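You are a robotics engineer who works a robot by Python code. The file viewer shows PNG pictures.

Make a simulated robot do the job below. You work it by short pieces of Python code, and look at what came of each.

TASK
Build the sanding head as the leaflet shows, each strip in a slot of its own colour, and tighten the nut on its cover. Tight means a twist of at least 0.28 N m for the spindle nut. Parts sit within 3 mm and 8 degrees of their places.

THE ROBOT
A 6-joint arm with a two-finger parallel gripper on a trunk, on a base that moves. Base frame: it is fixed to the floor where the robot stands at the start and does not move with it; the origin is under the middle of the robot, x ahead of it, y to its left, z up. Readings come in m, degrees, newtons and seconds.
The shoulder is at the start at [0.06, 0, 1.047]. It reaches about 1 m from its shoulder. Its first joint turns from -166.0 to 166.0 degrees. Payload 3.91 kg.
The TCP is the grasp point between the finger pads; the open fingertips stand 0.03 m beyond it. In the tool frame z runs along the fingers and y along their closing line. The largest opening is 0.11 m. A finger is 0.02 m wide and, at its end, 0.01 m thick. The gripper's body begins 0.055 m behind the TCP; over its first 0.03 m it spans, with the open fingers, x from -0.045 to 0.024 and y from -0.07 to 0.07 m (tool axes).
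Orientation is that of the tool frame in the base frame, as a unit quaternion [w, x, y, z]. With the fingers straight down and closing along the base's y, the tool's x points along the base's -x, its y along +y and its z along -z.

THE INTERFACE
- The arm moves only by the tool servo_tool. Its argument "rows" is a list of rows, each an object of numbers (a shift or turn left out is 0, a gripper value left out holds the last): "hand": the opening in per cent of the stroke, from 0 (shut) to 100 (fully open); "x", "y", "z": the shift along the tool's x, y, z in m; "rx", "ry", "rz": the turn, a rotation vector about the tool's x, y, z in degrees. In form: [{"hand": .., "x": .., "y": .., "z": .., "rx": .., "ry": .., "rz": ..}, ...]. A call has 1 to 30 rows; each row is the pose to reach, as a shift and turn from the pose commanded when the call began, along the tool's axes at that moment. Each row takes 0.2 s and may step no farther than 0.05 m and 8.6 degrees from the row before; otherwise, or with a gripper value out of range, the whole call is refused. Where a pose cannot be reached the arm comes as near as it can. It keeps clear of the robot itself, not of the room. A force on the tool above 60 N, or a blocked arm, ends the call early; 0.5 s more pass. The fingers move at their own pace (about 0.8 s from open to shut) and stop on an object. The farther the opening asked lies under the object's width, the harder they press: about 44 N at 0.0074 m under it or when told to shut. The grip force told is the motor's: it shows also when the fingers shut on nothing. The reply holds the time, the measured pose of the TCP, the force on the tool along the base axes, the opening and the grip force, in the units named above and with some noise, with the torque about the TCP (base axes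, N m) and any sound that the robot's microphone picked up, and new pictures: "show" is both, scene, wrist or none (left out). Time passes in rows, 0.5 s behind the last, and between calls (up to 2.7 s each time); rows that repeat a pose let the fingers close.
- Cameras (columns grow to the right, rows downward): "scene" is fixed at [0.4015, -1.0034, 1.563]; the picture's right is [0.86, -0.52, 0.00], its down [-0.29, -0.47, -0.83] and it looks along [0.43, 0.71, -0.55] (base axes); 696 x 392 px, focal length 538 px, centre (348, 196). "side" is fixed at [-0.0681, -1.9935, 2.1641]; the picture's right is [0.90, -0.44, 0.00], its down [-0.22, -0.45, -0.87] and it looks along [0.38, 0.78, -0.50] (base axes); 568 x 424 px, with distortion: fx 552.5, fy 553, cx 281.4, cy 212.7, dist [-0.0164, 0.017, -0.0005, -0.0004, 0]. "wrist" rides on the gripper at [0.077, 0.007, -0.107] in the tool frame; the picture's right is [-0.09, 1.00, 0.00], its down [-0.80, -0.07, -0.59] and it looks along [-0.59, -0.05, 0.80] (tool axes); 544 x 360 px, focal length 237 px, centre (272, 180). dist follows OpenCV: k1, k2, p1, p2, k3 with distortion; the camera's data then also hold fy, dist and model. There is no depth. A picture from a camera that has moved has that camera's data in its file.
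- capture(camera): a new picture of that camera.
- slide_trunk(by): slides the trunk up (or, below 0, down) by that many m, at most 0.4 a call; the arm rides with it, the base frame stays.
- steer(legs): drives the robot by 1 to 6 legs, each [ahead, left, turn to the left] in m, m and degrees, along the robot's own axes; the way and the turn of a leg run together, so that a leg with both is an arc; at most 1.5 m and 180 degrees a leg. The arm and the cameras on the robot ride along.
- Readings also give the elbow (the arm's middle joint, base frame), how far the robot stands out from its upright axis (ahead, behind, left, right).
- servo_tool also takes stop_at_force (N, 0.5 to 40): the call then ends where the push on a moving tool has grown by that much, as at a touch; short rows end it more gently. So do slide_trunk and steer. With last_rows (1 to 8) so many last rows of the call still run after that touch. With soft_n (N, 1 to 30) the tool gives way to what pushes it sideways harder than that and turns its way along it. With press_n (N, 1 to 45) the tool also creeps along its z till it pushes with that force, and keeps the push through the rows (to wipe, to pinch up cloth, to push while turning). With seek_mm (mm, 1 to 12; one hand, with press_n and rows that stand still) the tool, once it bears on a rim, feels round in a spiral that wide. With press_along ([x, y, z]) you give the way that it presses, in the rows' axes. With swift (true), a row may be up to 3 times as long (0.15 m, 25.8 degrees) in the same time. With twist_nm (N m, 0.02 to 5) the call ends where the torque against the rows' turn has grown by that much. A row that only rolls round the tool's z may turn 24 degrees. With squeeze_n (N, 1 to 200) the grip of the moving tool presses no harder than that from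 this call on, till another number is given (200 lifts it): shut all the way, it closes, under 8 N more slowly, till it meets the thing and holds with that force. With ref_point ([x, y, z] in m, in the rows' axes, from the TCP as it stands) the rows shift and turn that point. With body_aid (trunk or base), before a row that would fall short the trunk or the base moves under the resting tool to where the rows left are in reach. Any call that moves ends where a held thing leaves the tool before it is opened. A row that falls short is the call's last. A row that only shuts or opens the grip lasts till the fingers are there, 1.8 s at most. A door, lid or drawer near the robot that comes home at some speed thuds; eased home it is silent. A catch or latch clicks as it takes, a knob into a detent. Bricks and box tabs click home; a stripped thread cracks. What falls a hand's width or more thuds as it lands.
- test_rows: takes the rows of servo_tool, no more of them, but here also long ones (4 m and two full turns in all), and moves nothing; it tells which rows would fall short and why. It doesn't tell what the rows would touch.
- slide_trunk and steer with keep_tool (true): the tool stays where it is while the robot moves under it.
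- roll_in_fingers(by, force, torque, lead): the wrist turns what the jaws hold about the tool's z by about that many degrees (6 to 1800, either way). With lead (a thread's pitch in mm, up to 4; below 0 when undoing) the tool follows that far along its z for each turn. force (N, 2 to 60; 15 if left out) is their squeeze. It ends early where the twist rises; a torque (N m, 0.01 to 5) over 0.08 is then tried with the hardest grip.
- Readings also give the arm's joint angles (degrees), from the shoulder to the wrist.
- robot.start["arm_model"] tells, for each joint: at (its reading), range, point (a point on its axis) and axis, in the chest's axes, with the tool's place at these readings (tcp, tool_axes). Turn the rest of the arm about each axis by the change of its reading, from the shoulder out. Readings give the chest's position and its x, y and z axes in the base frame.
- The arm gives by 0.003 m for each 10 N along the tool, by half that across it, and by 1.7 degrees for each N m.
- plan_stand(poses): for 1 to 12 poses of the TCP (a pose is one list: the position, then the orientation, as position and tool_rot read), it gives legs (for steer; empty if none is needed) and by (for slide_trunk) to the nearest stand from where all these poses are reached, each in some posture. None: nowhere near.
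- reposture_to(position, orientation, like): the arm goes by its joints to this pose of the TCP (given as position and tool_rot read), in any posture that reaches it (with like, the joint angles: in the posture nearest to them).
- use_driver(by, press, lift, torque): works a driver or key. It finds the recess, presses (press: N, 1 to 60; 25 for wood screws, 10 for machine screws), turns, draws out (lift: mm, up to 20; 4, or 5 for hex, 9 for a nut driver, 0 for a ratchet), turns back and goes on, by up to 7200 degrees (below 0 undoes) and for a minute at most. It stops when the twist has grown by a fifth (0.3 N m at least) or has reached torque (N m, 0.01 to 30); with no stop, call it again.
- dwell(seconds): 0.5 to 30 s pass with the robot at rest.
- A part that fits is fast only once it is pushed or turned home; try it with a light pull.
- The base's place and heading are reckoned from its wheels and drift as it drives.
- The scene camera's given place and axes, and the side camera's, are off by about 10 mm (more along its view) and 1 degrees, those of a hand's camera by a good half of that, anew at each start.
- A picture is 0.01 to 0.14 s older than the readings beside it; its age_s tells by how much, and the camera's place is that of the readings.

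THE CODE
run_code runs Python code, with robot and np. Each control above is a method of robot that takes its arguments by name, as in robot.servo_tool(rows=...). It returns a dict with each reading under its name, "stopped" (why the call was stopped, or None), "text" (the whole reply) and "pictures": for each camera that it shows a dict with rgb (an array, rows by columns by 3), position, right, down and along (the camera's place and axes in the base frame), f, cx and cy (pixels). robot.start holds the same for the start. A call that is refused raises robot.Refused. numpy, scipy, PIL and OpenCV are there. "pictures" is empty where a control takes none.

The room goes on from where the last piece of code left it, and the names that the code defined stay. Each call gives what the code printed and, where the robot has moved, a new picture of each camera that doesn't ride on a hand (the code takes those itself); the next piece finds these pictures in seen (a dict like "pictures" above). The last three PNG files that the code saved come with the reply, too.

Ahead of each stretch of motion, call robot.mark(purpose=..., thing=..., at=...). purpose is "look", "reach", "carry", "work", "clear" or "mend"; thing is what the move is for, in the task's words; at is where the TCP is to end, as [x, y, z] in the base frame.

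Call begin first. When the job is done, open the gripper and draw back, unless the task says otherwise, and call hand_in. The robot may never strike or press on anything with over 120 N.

Request:
begin()

```text
The code runs in /workdir/runs/start0.
t: 0.0
position: [0.4032, 0.2893, 1.195]
tool_rot: [0.001, 0.0, 1.0, -0.002]
wrist_force: [-0.1, 0.3, 0.1]
torque: [-0.04, 0.02, 0.01]
gripper_width: 0.1102
grip_force: 0.0
joint angles: [-48.3, 18.2, 0.0, 75.2, 0.0, 86.7, 48.3]
elbow: [0.1185, 0.0655, 1.472]
trunk travel left (down, up): [-0.462, 0.078]
robot x, y, heading: [0.0042, 0.0033, 0.0]
stands out: [0.454, 0.28, 0.379, 0.28]
chest position: [0.001, 0.0014, 1.0472]
chest axes: [[1.0, 0.0, -0.0004], [0.0, 1.0, -0.0009], [0.0004, 0.0009, 1.0]]
at 0 s; pictures: scene, side
```

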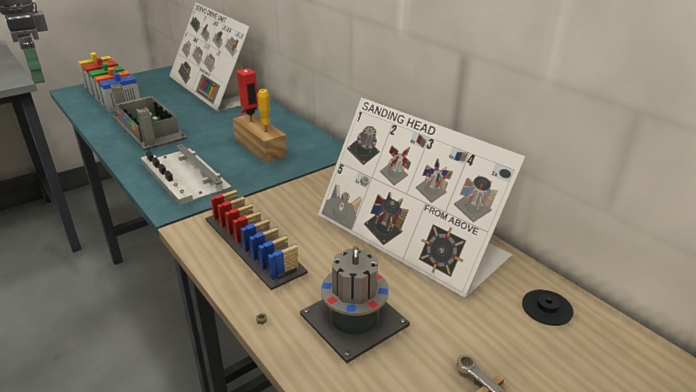

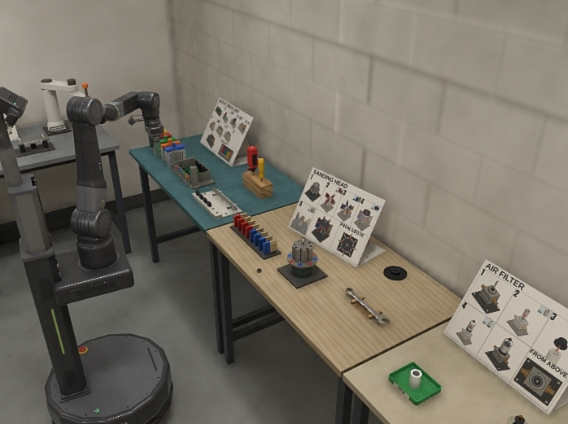

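```python
import numpy as np, cv2
from PIL import Image
print({k:(v if k!='pictures' else list(v)) for k,v in robot.start.items()})
P=robot.start['pictures']
for k,v in P.items():
    print(k,{a:b for a,b in v.items() if a!='rgb'})
def crop(p,box,s,name):
    im=Image.fromarray(p['rgb'] if isinstance(p,dict) else p).crop(box)
    im=im.resize((int(im.width*s),int(im.height*s)),Image.BICUBIC); im.save(name)
crop(P['scene'],(310,90,530,305),5,'a.png')
crop(P['scene'],(190,180,430,370),5,'b.png')
crop(P['side'],(200,150,460,380),4,'c.png')
```

```text
{'stopped': None, 'text': 't: 0.0\nposition: [0.4032, 0.2893, 1.195]\ntool_rot: [0.001, 0.0, 1.0, -0.002]\nwrist_force: [-0.1, 0.3, 0.1]\ntorque: [-0.04, 0.02, 0.01]\ngripper_width: 0.1102\ngrip_force: 0.0\njoint angles: [-48.3, 18.2, 0.0, 75.2, 0.0, 86.7, 48.3]\nelbow: [0.1185, 0.0655, 1.472]\ntrunk travel left (down, up): [-0.462, 0.078]\nrobot x, y, heading: [0.0042, 0.0033, 0.0]\nstands out: [0.454, 0.28, 0.379, 0.28]\nchest position: [0.001, 0.0014, 1.0472]\nchest axes: [[1.0, 0.0, -0.0004], [0.0, 1.0, -0.0009], [0.0004, 0.0009, 1.0]]', 't': 0.0, 'position': [0.4032, 0.2893, 1.195], 'tool_rot': [0.001, 0.0, 1.0, -0.002], 'wrist_force': [-0.1, 0.3, 0.1], 'torque': [-0.04, 0.02, 0.01], 'gripper_width': 0.1102, 'grip_force': 0.0, 'joint angles': [-48.3, 18.2, 0.0, 75.2, 0.0, 86.7, 48.3], 'elbow': [0.1185, 0.0655, 1.472], 'trunk travel left (down, up)': [-0.462, 0.078], 'robot x, y, heading': [0.0042, 0.0033, 0.0], 'stands out': [0.454, 0.28, 0.379, 0.28], 'chest position': [0.001, 0.0014, 1.0472], 'chest axes': [[1.0, 0.0, -0.0004], [0.0, 1.0, -0.0009], [0.0004, 0.0009, 1.0]], 'pictures': ['scene', 'wrist', 'side'], 'arm_model': {'at': [-48.27, 18.17, 0.0, 75.15, 0.0, 86.68, 48.28], 'range': [[-164.0, 164.0], [-84.0, 118.0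], [0.0, 0.0], [2.0, 152.0], [-164.0, 164.0], [-115.0, 115.0], [-172.0, 172.0]], 'point': [[0.0597, -0.0008, -0.1799], [0.0596, -0.0009, 0.0001], [0.0863, 0.029, 0.1227], [0.117, 0.0633, 0.4244], [0.1917, 0.147, 0.3679], [0.4029, 0.2861, 0.3539], [0.4029, 0.2862, 0.2839]], 'axis': [[0.0004, 0.0009, -1.0], [-0.7463, 0.6656, 0.0003], [0.0, 0.0, 0.0], [-0.7463, 0.6656, 0.0003], [0.6645, 0.7451, -0.057], [-0.7463, 0.6656, 0.0002], [0.0004, 0.0008, -1.0]], 'slides': [False, False, False, False, False, False, False], 'tcp': [0.403, 0.2863, 0.1489], 'tool_axes': [[-1.0, 0.0, -0.0004], [0.0, 1.0, 0.0008], [0.0004, 0.0008, -1.0]]}}
scene {'position': array([ 0.4015, -1.0034,  1.563 ]), 'right': array([ 0.8556, -0.5177,  0.    ]), 'down': array([-0.2869, -0.4741, -0.8324]), 'along': array([ 0.431 ,  0.7122, -0.5541]), 'f': 538.5, 'cx': 348.0, 'cy': 196.0, 'age_s': 0.067}
wrist {'position': array([0.3276, 0.296 , 1.301 ]), 'right': array([ 8.710e-02,  9.962e-01, -8.000e-04]), 'down': array([ 0.8008, -0.0696,  0.5948]), 'along': array([ 0.5926, -0.0524, -0.8038]), 'f': 236.6, 'cx': 272.0, 'cy': 180.0, 'age_s': 0.074}
side {'position': array([-0.0681, -1.9935,  2.1641]), 'right': array([ 0.8987, -0.4385,  0.    ]), 'down': array([-0.2196, -0.4501, -0.8655]), 'along': array([ 0.3796,  0.7779, -0.5008]), 'f': 552.5, 'cx': 281.4, 'cy': 212.7, 'fy': 553.0, 'dist': array([-0.0164,  0.017 , -0.0005, -0.0004,  0.    ]), 'model': 'radial', 'age_s': 0.096}
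at 0 s; pictures: a.png, b.png, c.png
```

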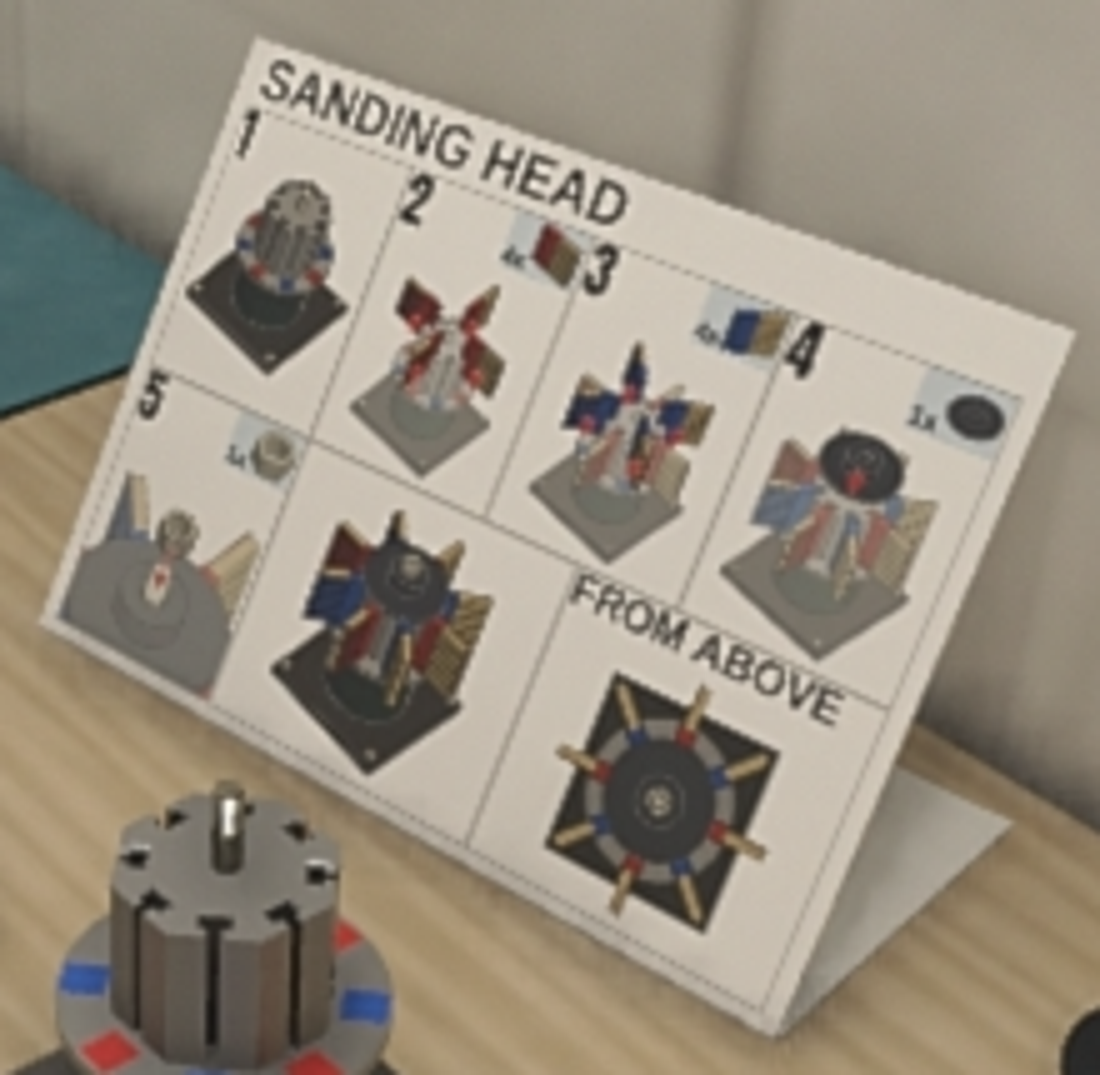

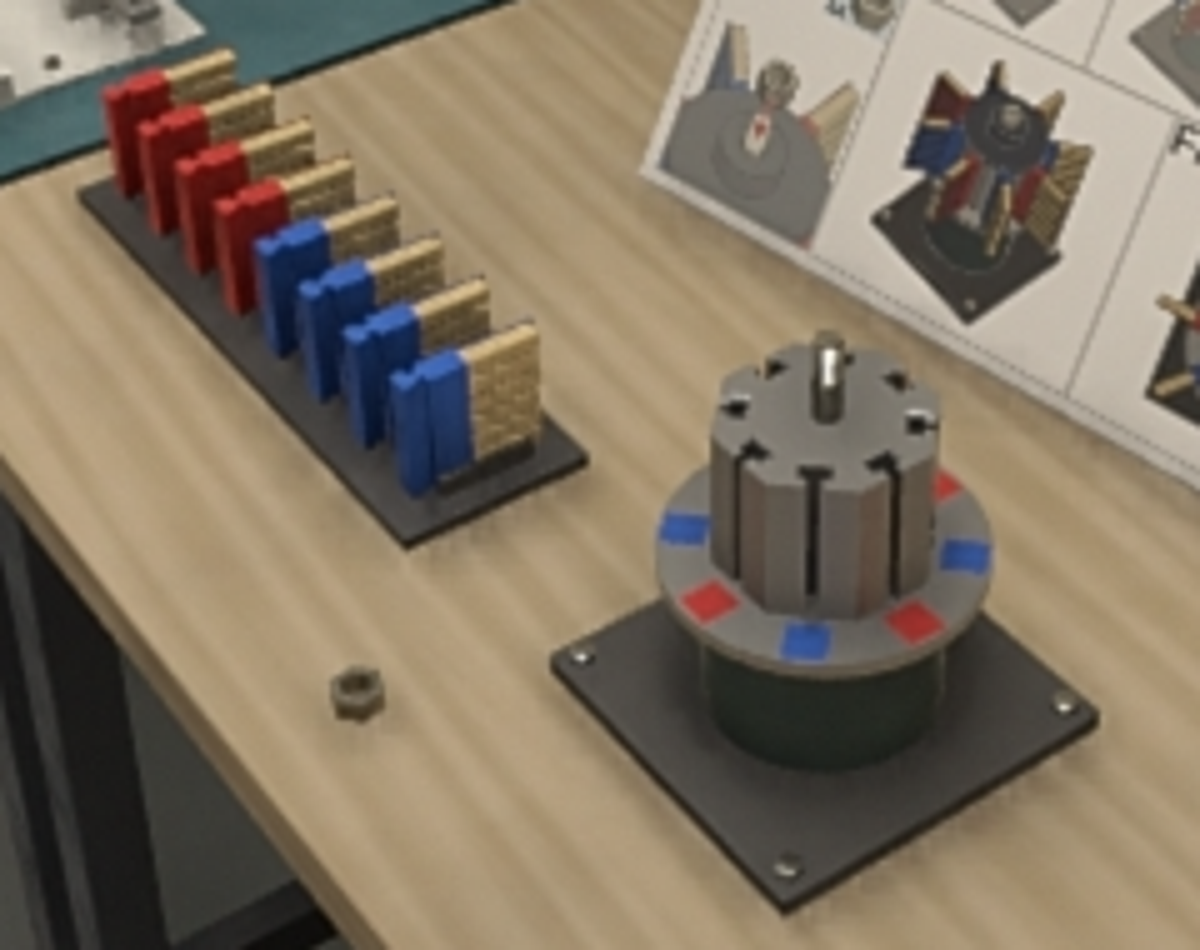

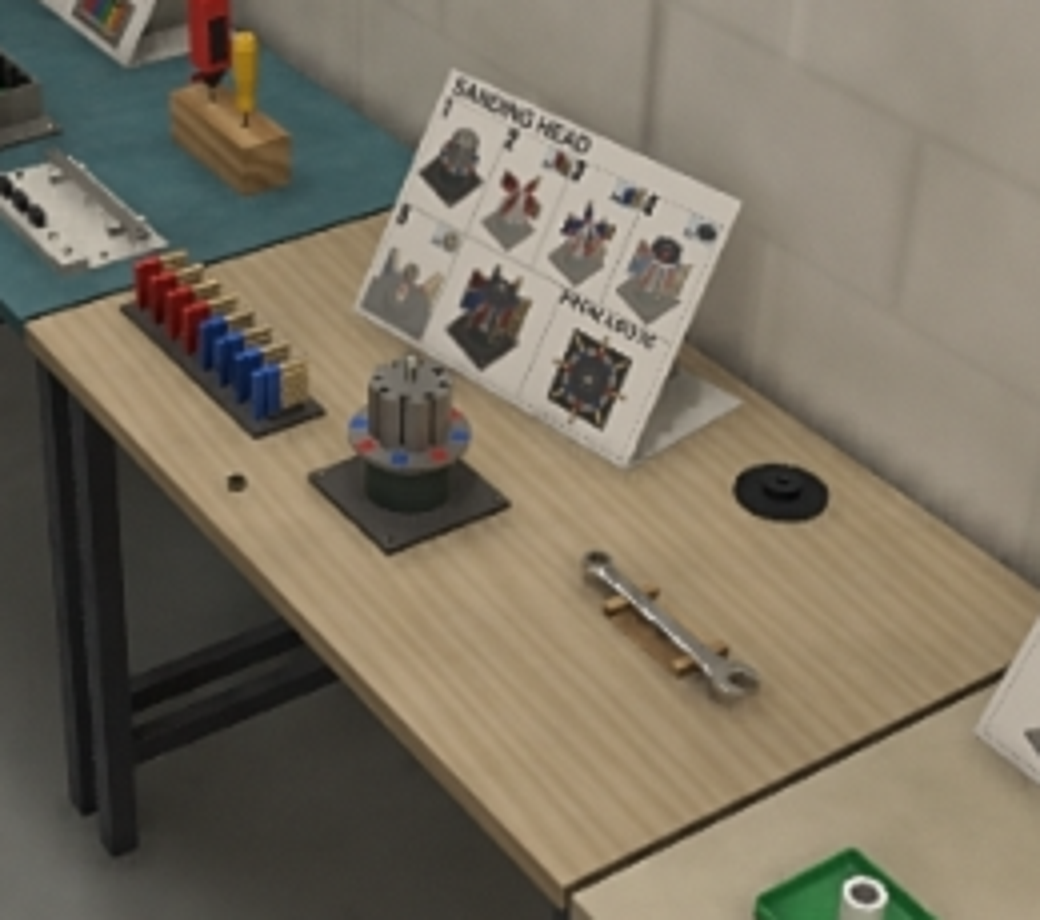

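```python
from scipy.spatial.transform import Rotation as Rot
def avgcap(cam,n=8):
    ims=[]
    for i in range(n):
        r=robot.capture(camera=cam); p=r['pictures'][cam]; ims.append(p['rgb'].astype(float))
    p=dict(p); p['rgb']=np.clip(np.mean(ims,0)+.5,0,255).astype(np.uint8); return p
r=robot.capture(camera='scene'); print(r['text'])
S=avgcap('scene'); D=avgcap('side'); W0=avgcap('wrist',2)
def ray(p,u,v):
    x=(u-p['cx'])/p['f']; y=(v-p['cy'])/p.get('fy',p['f'])
    if 'dist' in p:
        x,y=cv2.undistortPoints(np.array([[[x,y]]],float),np.eye(3),np.array(p['dist']))[0,0]
    d=np.array(p['right'])*x+np.array(p['down'])*y+np.array(p['along']); return np.array(p['position']),d/np.linalg.norm(d)
def tri(obs):
    A=np.zeros((3,3));b=np.zeros(3)
    rs=[ray(*o) for o in obs]
    for o,d in rs:
        M=np.eye(3)-np.outer(d,d);A+=M;b+=M@o
    X=np.linalg.solve(A,b)
    return X,[np.linalg.norm(np.cross(X-o,d)) for o,d in rs]
def onz(p,u,v,z):
    o,d=ray(p,u,v); return o+d*(z-o[2])/d[2]
def proj(p,X):
    X=np.atleast_2d(X)-np.array(p['position']); z=X@p['along']
    x=X@p['right']/z; y=X@p['down']/z
    if 'dist' in p:
        k1,k2,p1,p2,k3=p['dist']; r2=x*x+y*y; k=1+k1*r2+k2*r2*r2
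        x,y=x*k+2*p1*x*y+p2*(r2+2*x*x),y*k+p1*(r2+2*y*y)+2*p2*x*y
    return np.c_[x*p['f']+p['cx'],y*p.get('fy',p['f'])+p['cy']]
np.set_printoptions(precision=4,suppress=True)
b=lambda x,y:(S,190+x/5,180+y/5)
c=lambda x,y:(D,200+x/4,150+y/4)
for n,o in dict(spindle=[b(828,338),c(411,358)],nut=[b(357,690),c(237,481)],pl1=[b(785,905),c(390,549)],pl2=[b(552,657),c(309,478)],pl3=[b(1098,712),c(510,500)],rack1=[b(408,542),c(256,435)],rack2=[b(587,457),c(325,410)],rack3=[b(79,192),c(121,307)],cover=[(S,548,299),c(783,481)],ring=[(S,466,362),c(597,561)],leafTL=[(S,310+256/5,90+38/5),c(453,69)],leafTR=[(S,310+1075/5,90+330/5),c(741,203)],leafBR=[(S,310+778/5,90+1033/5),c(628,465)],leafBL=[(S,310+41/5,90+620/5),c(355,311)]).items():
    print(n,*tri(o))
Image.fromarray(W0['rgb']).resize((1088,720)).save('a.png')
crop(S,(200,185,320,295),9,'b.png');crop(S,(310,235,400,335),10,'c.png')
```

```text
taken
spindle [ 0.7709 -0.436   1.0187] [np.float64(0.011134024138505498), np.float64(0.011134024138504952)]
nut [ 0.6033 -0.4123  0.9201] [np.float64(0.005759499072816182), np.float64(0.005759499072816298)]
pl1 [ 0.6993 -0.5313  0.885 ] [np.float64(0.012063173571757792), np.float64(0.01206317357175772)]
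pl2 [ 0.6736 -0.417   0.9032] [np.float64(0.00877515991014965), np.float64(0.008775159910149806)]
pl3 [ 0.848  -0.4978  0.865 ] [np.float64(0.014631650738773467), np.float64(0.014631650738773714)]
rack1 [ 0.6364 -0.3841  0.9455] [np.float64(0.005885137905340327), np.float64(0.00588513790534012)]
rack2 [ 0.7062 -0.3849  0.9528] [np.float64(0.009030149308536017), np.float64(0.009030149308535736)]
rack3 [ 0.5947 -0.1624  0.972 ] [np.float64(0.0053571253245316254), np.float64(0.005357125324531385)]
cover [ 1.1505 -0.5455  0.8151] [np.float64(0.015385220852780844), np.float64(0.015385220852780468)]
ring [ 0.884  -0.6039  0.8506] [np.float64(0.014158359310805701), np.float64(0.014158359310806189)]
leafTL [1.3184 0.4337 0.8357] [np.float64(0.007270099179129169), np.float64(0.007270099179129207)]
leafTR [ 1.208  -0.367   1.0366] [np.float64(0.013714601116267346), np.float64(0.013714601116267327)]
leafBR [ 1.0019 -0.4739  0.8365] [np.float64(0.01782230603560074), np.float64(0.017822306035600886)]
leafBL [ 0.7652 -0.3248  1.0152] [np.float64(0.012096879657730467), np.float64(0.012096879657730361)]
at 0 s; pictures: a.png, b.png, c.png
```

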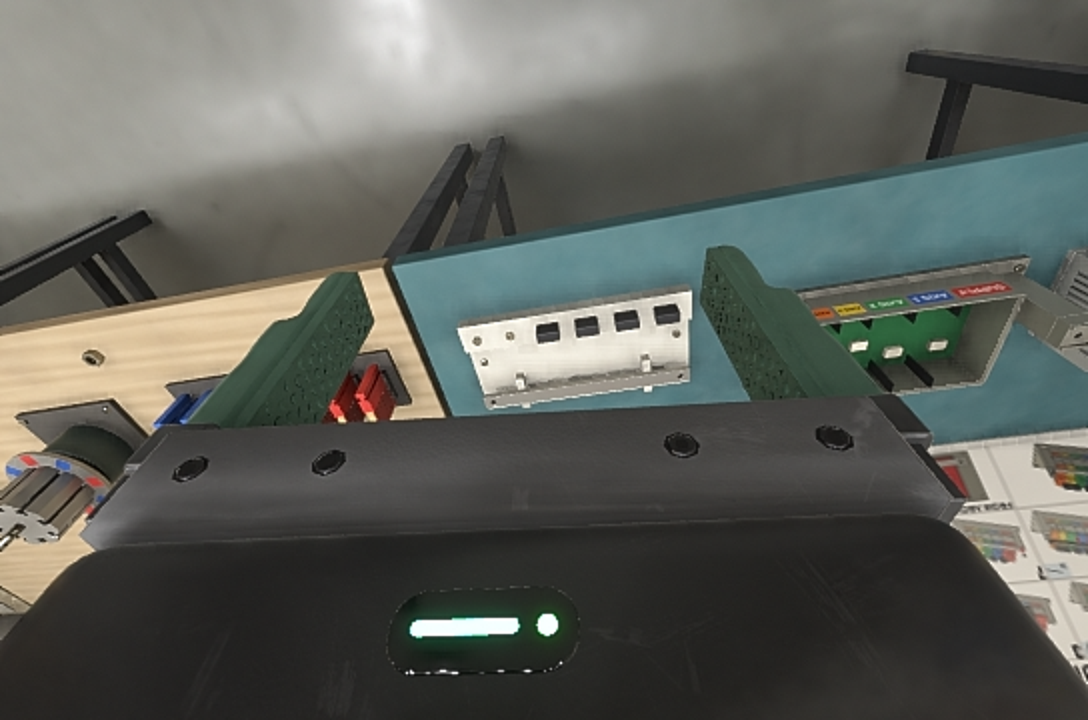

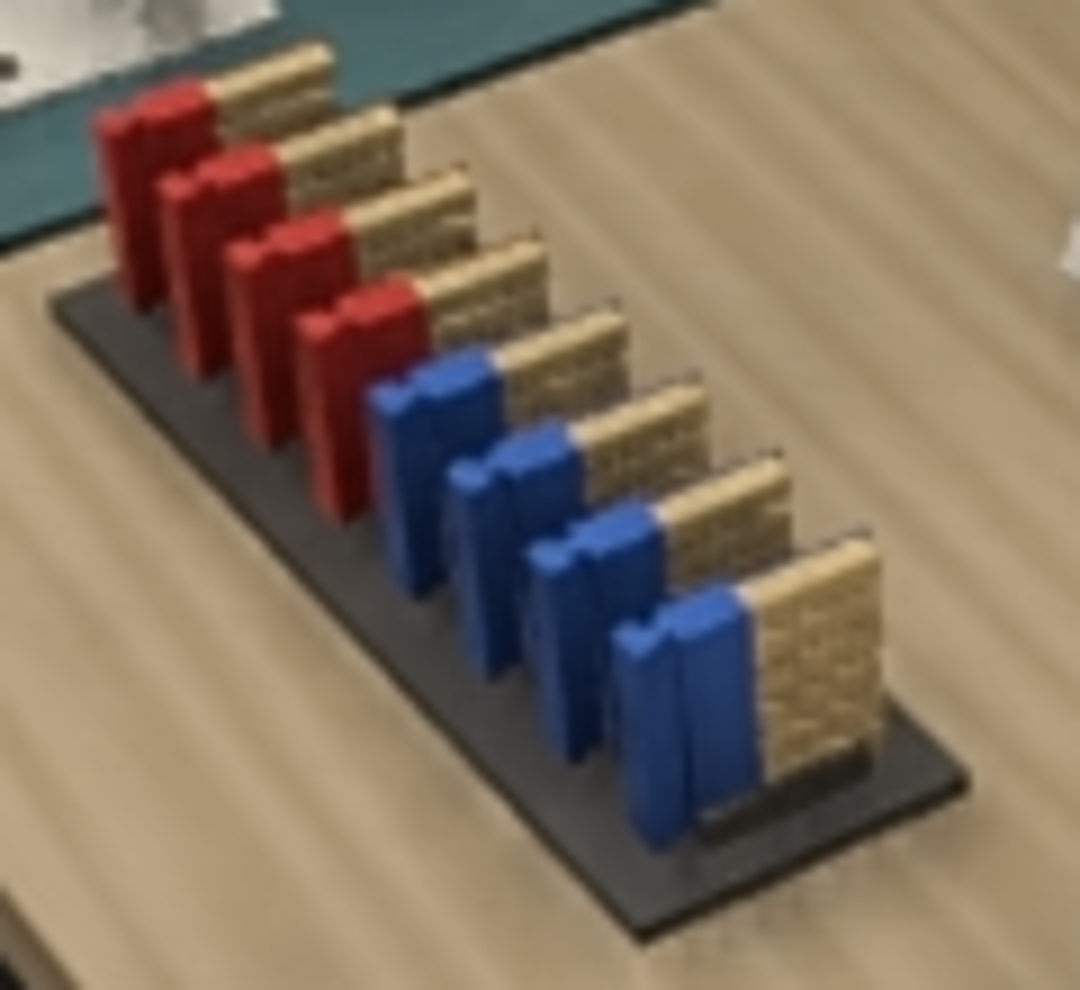

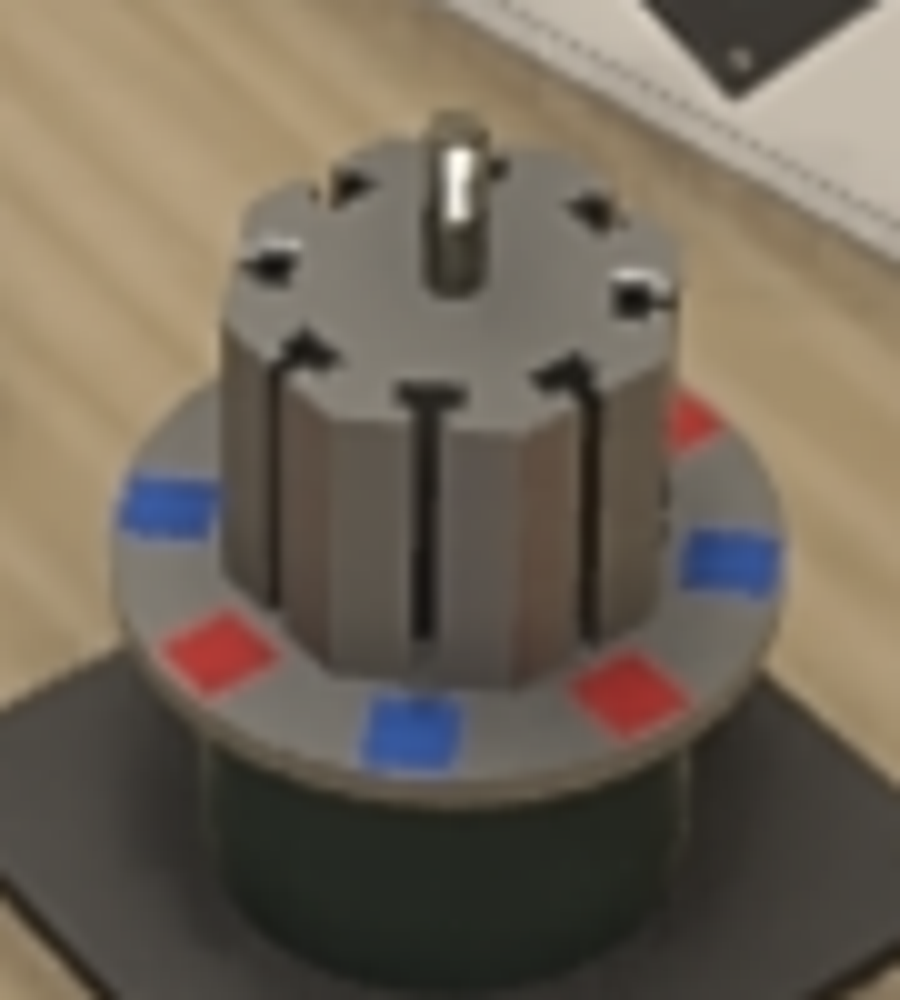

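```python
w=lambda x,y:(W0,x/2,y/2)
for n,o in dict(nut=[b(357,690),w(93,357)],rack3=[b(79,192),w(388,350)],rack1=[b(408,542),w(165,384)],pl2=[b(552,657),w(113,400)],pl1=[b(785,905),w(16,417)],corner=[(S,158,229),w(387,262)],sp=[b(828,338),w(2,548)]).items():
    print(n,*tri(o))
crop(W0,(0,150,220,290),5,'a.png')
crop(S,(400,270,600,392),5,'b.png')
crop(D,(330,255,420,335),11,'c.png')
```

```text
nut [ 0.6322 -0.309   0.8135] [np.float64(0.00019538307581393777), np.float64(0.00019538307581398292)]
rack3 [0.6542 0.0663 0.8061] [np.float64(0.004301583351696189), np.float64(0.004301583351696168)]
rack1 [ 0.683  -0.2439  0.8119] [np.float64(0.0008762637458219839), np.float64(0.0008762637458219498)]
pl2 [ 0.7036 -0.3303  0.8124] [np.float64(0.0008757141212652988), np.float64(0.0008757141212652907)]
pl1 [ 0.7177 -0.4792  0.817 ] [np.float64(0.0012952368817195279), np.float64(0.0012952368817195975)]
corner [0.5437 0.0951 0.7956] [np.float64(0.0007815342756707721), np.float64(0.000781534275670533)]
sp [ 0.7856 -0.3952  0.9795] [np.float64(0.0013078101924159148), np.float64(0.0013078101924156968)]
at 0 s; pictures: a.png, b.png, c.png
```

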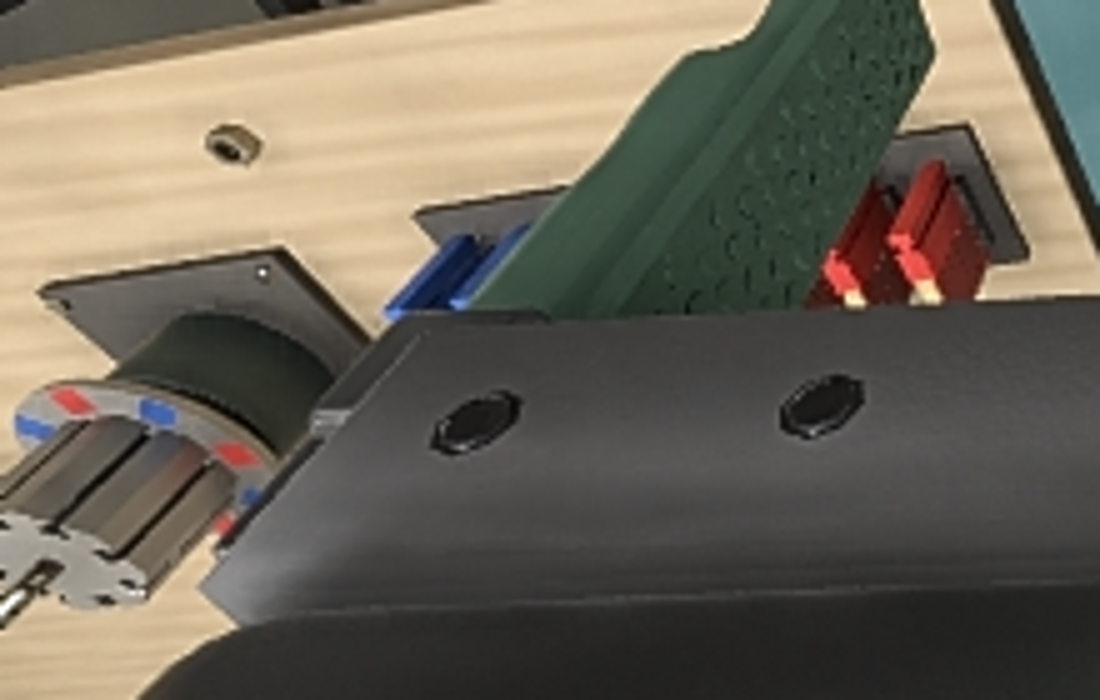

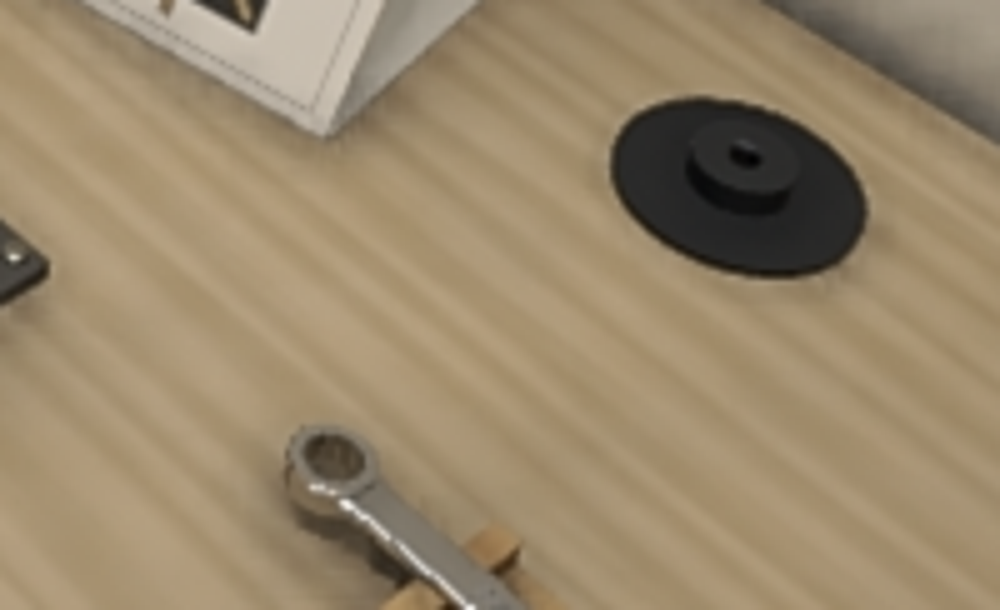

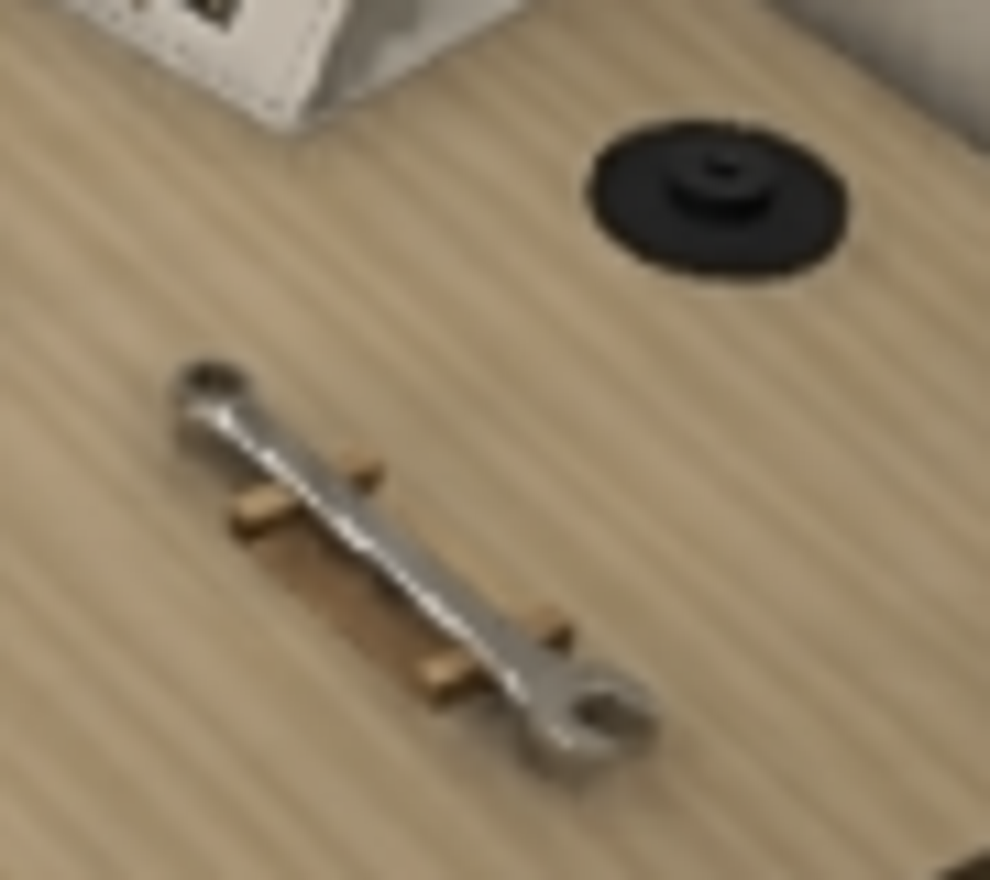

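```python
zt=0.806
b9=lambda x,y:(S,200+x/9-.5,185+y/9-.5)
h10=lambda x,y:(S,310+x/10-.5,235+y/10-.5)
c5=lambda x,y:(S,400+x/5-.5,270+y/5-.5)
print('cover',onz(*c5(738,186),zt+.004),onz(*c5(612,165),zt+.004),onz(*c5(866,210),zt+.004))
print('ring',onz(*c5(335,455),zt+.025))
print('leaf',onz(*c5(326,135),zt),onz(S,318,214,zt),onz(S,512,254,zt))
print('rack',[onz(*b9(*q),zt+.005) for q in [(642,932),(968,777),(48,296)]])
def height(p,base,u,v):
    o,d=ray(p,u,v); t=np.dot(base[:2]-o[:2],d[:2])/np.dot(d[:2],d[:2]); return o+t*d
B=onz(*b9(655,848),zt+.005); T=height(b9(0,0)[0],B,*b9(637,645)[1:]); print(B,T)
zs=T[2]
for q in [(632,632),(672,618),(738,595),(872,540),(548,548),(465,472),(390,392),(315,322),(245,250),(178,182),(114,120),(325,48)]:
    print(q,onz(*b9(*q),zs))
# hub
pl=[onz(*b(*q),zt+.006) for q in [(785,905),(552,657),(1098,712)]]; print(pl); C=(pl[1]+pl[2])/2; print(C)
for q in [(455,280),(455,128),(448,537)]: print(q,height(S,C,*h10(*q)[1:]))
zh=height(S,C,*h10(455,280)[1:])[2]
for q in [(432,393),(560,374),(633,295),(592,208),(350,186),(275,260),(312,350),(333,418),(522,432)]:
    X=onz(*h10(*q),zh); v=X-onz(*h10(455,280),zh); print(q,X,np.linalg.norm(v),np.degrees(np.arctan2(v[1],v[0])))
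print('edge',onz(S,158,229,zt),onz(S,277,391,zt))
```

```text
cover [ 1.1162 -0.5639  0.81  ] [ 1.0831 -0.5306  0.81  ] [ 1.1482 -0.5979  0.81  ]
ring [ 0.8829 -0.5928  0.831 ]
leaf [ 1.0021 -0.4576  0.806 ] [ 0.8877 -0.06    0.806 ] [ 1.1784 -0.4114  0.806 ]
rack [array([ 0.6816, -0.2417,  0.811 ]), array([ 0.7676, -0.2335,  0.811 ]), array([0.6476, 0.0609, 0.811 ])]
[ 0.6955 -0.2181  0.811 ] [ 0.6961 -0.2183  0.8708]
(632, 632) [ 0.697  -0.2137  0.8708]
(672, 618) [ 0.7066 -0.2139  0.8708]
(738, 595) [ 0.7226 -0.2142  0.8708]
(872, 540) [ 0.7571 -0.2122  0.8708]
(548, 548) [ 0.693  -0.1767  0.8708]
(465, 472) [ 0.6878 -0.141   0.8708]
(390, 392) [ 0.6845 -0.1032  0.8708]
(315, 322) [ 0.6796 -0.0675  0.8708]
(245, 250) [ 0.6759 -0.0302  0.8708]
(178, 182) [0.672  0.0067 0.8708]
(114, 120) [0.6677 0.042  0.8708]
(325, 48) [0.7265 0.0461 0.8708]
[array([ 0.7185, -0.4763,  0.812 ]), array([ 0.7028, -0.3304,  0.812 ]), array([ 0.864 , -0.4606,  0.812 ])]
[ 0.7834 -0.3955  0.812 ]
(455, 280) [ 0.7836 -0.3956  0.9459]
(455, 128) [ 0.7834 -0.3955  0.9799]
(448, 537) [ 0.7829 -0.3952  0.8851]
(432, 393) [ 0.7648 -0.4185  0.9459] 0.029537207168195228 -129.40461754529454
(560, 374) [ 0.786  -0.4257  0.9459] 0.03013792234580561 -85.31354900274061
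(633, 295) [ 0.808  -0.415   0.9459] 0.03115615489445229 -38.497076970023166
(592, 208) [ 0.8146 -0.3917  0.9459] 0.0313024552749727 7.2413713548621725
(350, 186) [ 0.781  -0.3642  0.9459] 0.031501363769859486 94.68645099725953
(275, 260) [ 0.7594 -0.3748  0.9459] 0.03194295524802912 139.20551049132888
(312, 350) [ 0.7529 -0.3985  0.9459] 0.030768908055738578 -174.70644578645167
(333, 418) [ 0.7472 -0.4151  0.9459] 0.041244703845845214 -151.78723160570019
(522, 432) [ 0.7727 -0.4346  0.9459] 0.04045920000742928 -105.60502158683863
edge [0.541  0.0797 0.806 ] [ 0.5911 -0.4647  0.806 ]
at 0 s; pictures: none, as the robot has not moved
```

```python
def Rdown(yaw):
    # yaw = heading (deg) of the tool's -x (the way the hand camera faces)
    return Rot.from_euler('z',yaw,degrees=True).as_matrix()@np.diag([-1.,1,-1])
def quat(R):
    q=Rot.from_matrix(R).as_quat(); return [float(q[3]),float(q[0]),float(q[1]),float(q[2])]
def qR(q): return Rot.from_quat([q[1],q[2],q[3],q[0]]).as_matrix()
poses=[[0.685,0.044,0.87]+quat(Rdown(6.5)),[0.714,-0.214,0.87]+quat(Rdown(6.5)),[0.632,-0.309,0.83]+quat(Rdown(6.5)),[1.116,-0.564,0.835]+quat(Rdown(-10)),[1.116,-0.564,1.0]+quat(Rdown(-10)),[0.735,-0.40,0.95]+quat(Rdown(-174)),[0.735,-0.40,1.05]+quat(Rdown(-174))]
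print(robot.plan_stand(poses=poses))
for i in range(4):
    p=robot.capture(camera='wrist'); print({k:v for k,v in p.items() if k!='pictures'},p['pictures']['wrist']['position'],p['pictures']['wrist']['along'])
crop(D,(0,70,240,424),4,'a.png')
for z in (0.78,0.8,0.82,0.85): print(z,onz(D,134,272,z),onz(D,119,238,z),onz(D,58,290,z))
```

```text
{'stopped': None, 'text': 'legs: [[0.45, -0.525, 0.0]]\nby: -0.1', 'legs': [[0.45, -0.525, 0.0]], 'by': -0.1, 'pictures': {}}
{'stopped': None, 'text': 'taken', 'taken': ''} [0.3276 0.296  1.301 ] [ 0.5926 -0.0524 -0.8038]
{'stopped': None, 'text': 'taken', 'taken': ''} [0.3276 0.296  1.301 ] [ 0.5926 -0.0524 -0.8038]
{'stopped': None, 'text': 'taken', 'taken': ''} [0.3276 0.296  1.301 ] [ 0.5926 -0.0524 -0.8038]
{'stopped': None, 'text': 'taken', 'taken': ''} [0.3276 0.296  1.301 ] [ 0.5926 -0.0524 -0.8038]
0.78 [ 0.2023 -0.0198  0.78  ] [0.2011 0.2762 0.78  ] [-0.1022 -0.008   0.78  ]
0.8 [ 0.1984 -0.0483  0.8   ] [0.1972 0.2434 0.8   ] [-0.1017 -0.0367  0.8   ]
0.82 [ 0.1945 -0.0769  0.82  ] [0.1933 0.2106 0.82  ] [-0.1012 -0.0653  0.82  ]
0.85 [ 0.1887 -0.1196  0.85  ] [0.1874 0.1614 0.85  ] [-0.1005 -0.1084  0.85  ]
at 0 s; pictures: scene, side, a.png
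```

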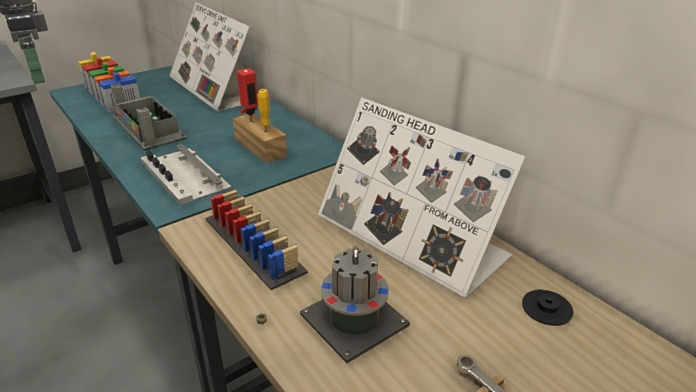

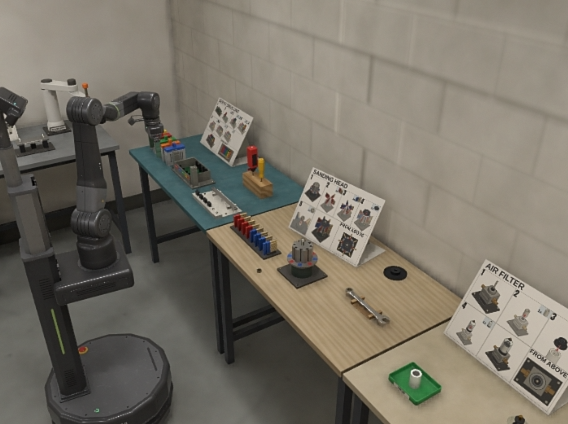

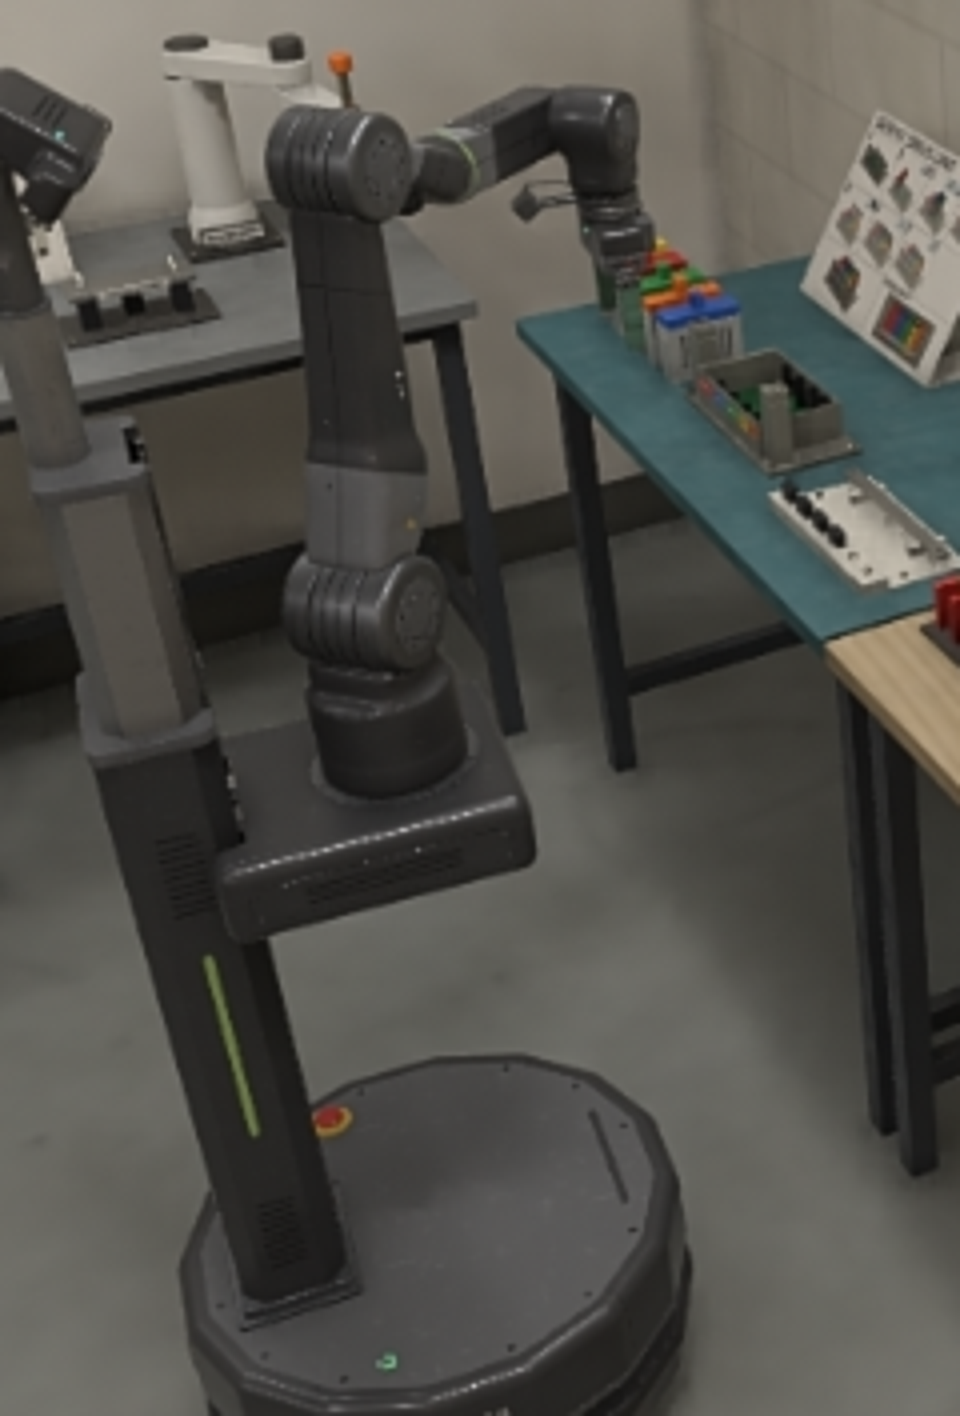

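```python
robot.mark(purpose='reach',thing='red strip',at=[0.733,-0.05,1.195])
r=robot.steer(legs=[[0.33,-0.34,0]])
print(r['text'])
LOG=[]
def snap(r,name):
    p=r['pictures'].get('wrist') or robot.capture(camera='wrist')['pictures']['wrist']
    p=dict(p); p['tcp']=np.array(r['position']); p['R']=qR(r['tool_rot']); p['name']=name; p['r']={k:v for k,v in r.items() if k!='pictures'}
    LOG.append(p); return p
W1=snap(r,'W1')
Image.fromarray(W1['rgb']).resize((1088,720),Image.BICUBIC).save('a.png')
p2=robot.capture(camera='wrist')['pictures']['wrist']; print(np.abs(p2['rgb'].astype(float)-W1['rgb']).mean(),p2['position'],W1['position'])
```

```text
t: 3.1
position: [0.7329, -0.0603, 1.1933]
tool_rot: [-0.001, -0.003, 1.0, 0.0]
wrist_force: [0.4, -1.3, 0.1]
torque: [0.01, 0.02, -0.03]
gripper_width: 0.1102
grip_force: 0.1
joint angles: [-48.3, 18.2, 0.0, 75.1, 0.0, 86.7, 48.3]
elbow: [0.4473, -0.2836, 1.4719]
trunk travel left (down, up): [-0.462, 0.078]
robot x, y, heading: [0.3292, -0.3508, 0.1]
stands out: [0.455, 0.28, 0.38, 0.28]
chest position: [0.3304, -0.3507, 1.047]
chest axes: [[1.0, 0.0065, -0.0005], [-0.0065, 1.0, -0.0008], [0.0005, 0.0008, 1.0]]
0.822702205882353 [ 0.6571 -0.0519  1.3019] [ 0.6571 -0.0519  1.3019]
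at 3 s; pictures: scene, side, a.png
```

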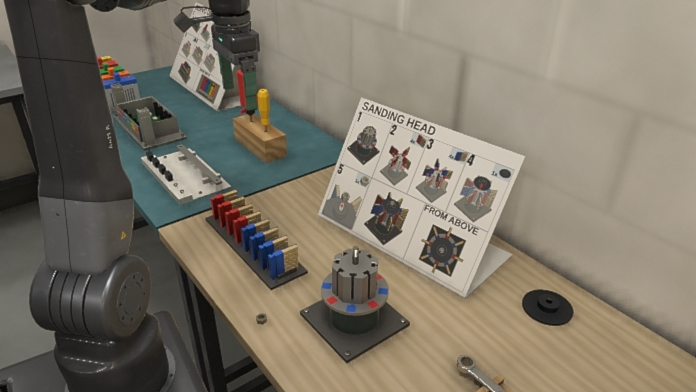

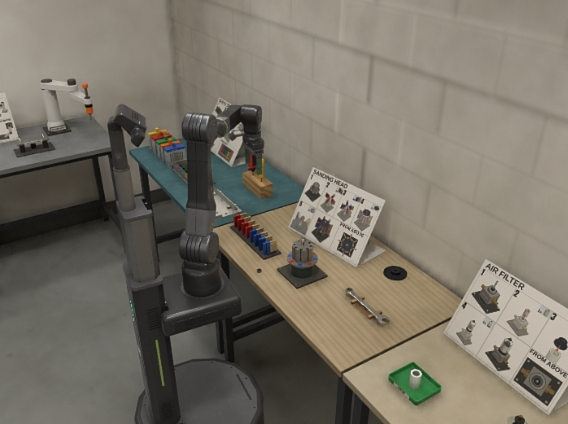

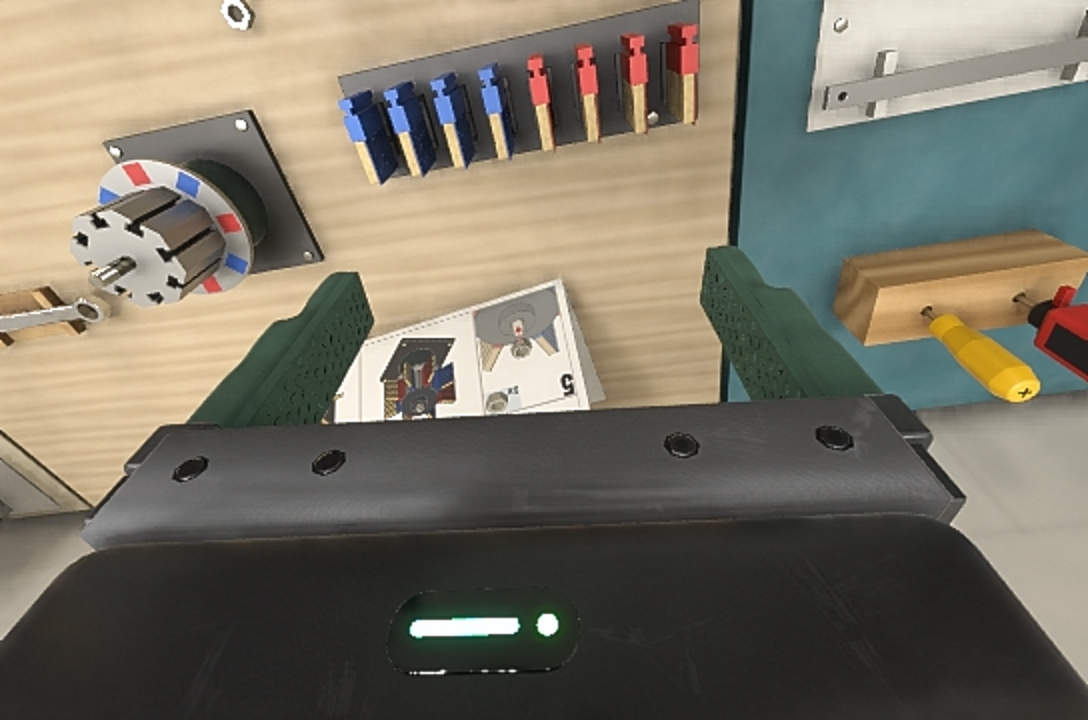

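```python
def avgw(p,n=5):
    ims=[p['rgb'].astype(float)]+[robot.capture(camera='wrist')['pictures']['wrist']['rgb'].astype(float) for i in range(n)]
    p['rgb']=np.clip(np.mean(ims,0)+.5,0,255).astype(np.uint8)
avgw(W1,3)
for p,pos,q in [(W0,robot.start['position'],robot.start['tool_rot']),(W1,W1['tcp'],quat(W1['R']))]:
    R=qR(q); print(R.T@(p['position']-np.array(pos)),R.T@p['right'],R.T@p['down'],R.T@p['along'])
print(W1['right'],W1['down'],W1['along'])
from PIL import ImageDraw
def view(p,box,s,name,pts=None,lines=None,grid=True):
    im=Image.fromarray(p['rgb']).crop(box); im=im.resize((int(im.width*s),int(im.height*s)),Image.BICUBIC); d=ImageDraw.Draw(im)
    f=lambda q:((q[0]+.5-box[0])*s,(q[1]+.5-box[1])*s)
    if pts is not None:
        for q in pts:
            x,y=f(q); d.line([x-4,y,x+4,y],fill=(0,255,0)); d.line([x,y-4,x,y+4],fill=(0,255,0))
    if lines is not None:
        for L in lines: d.line([f(q) for q in L],fill=(0,255,0))
    if name: im.save(name)
    return im
Rn=Rdown(0)
camT=dict(position=np.array([0.077,0.007,-0.107]),right=Rn.T@W0['right'],down=Rn.T@W0['down'],along=Rn.T@W0['along'],f=236.6,cx=272,cy=180)
pts=proj(camT,[[x,y,0.03] for x in(-.01,.01) for y in (-.055,.055)]);print(pts)
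view(W1,(100,110,440,230),3.4,'a.png',pts)
view(W1,(160,0,360,100),6,'b.png')
view(W1,(25,45,175,160),7,'c.png')
```

```text
[ 0.0754  0.0063 -0.1062] [-0.0871  0.9962 -0.003 ] [-0.802  -0.072  -0.5929] [-0.591  -0.0492  0.8052]
[ 0.076   0.0089 -0.1084] [-0.0879  0.9962  0.0005] [-0.8007 -0.0703 -0.595 ] [-0.5927 -0.0528  0.8037]
[ 0.0819  0.9967 -0.0007] [ 0.8023 -0.0655  0.5934] [ 0.5914 -0.0492 -0.8049]
[[194.4217 169.2366]
 [354.5102 157.4658]
 [185.7226 143.6479]
 [358.3508 129.9289]]
at 3 s; pictures: a.png, b.png, c.png
```

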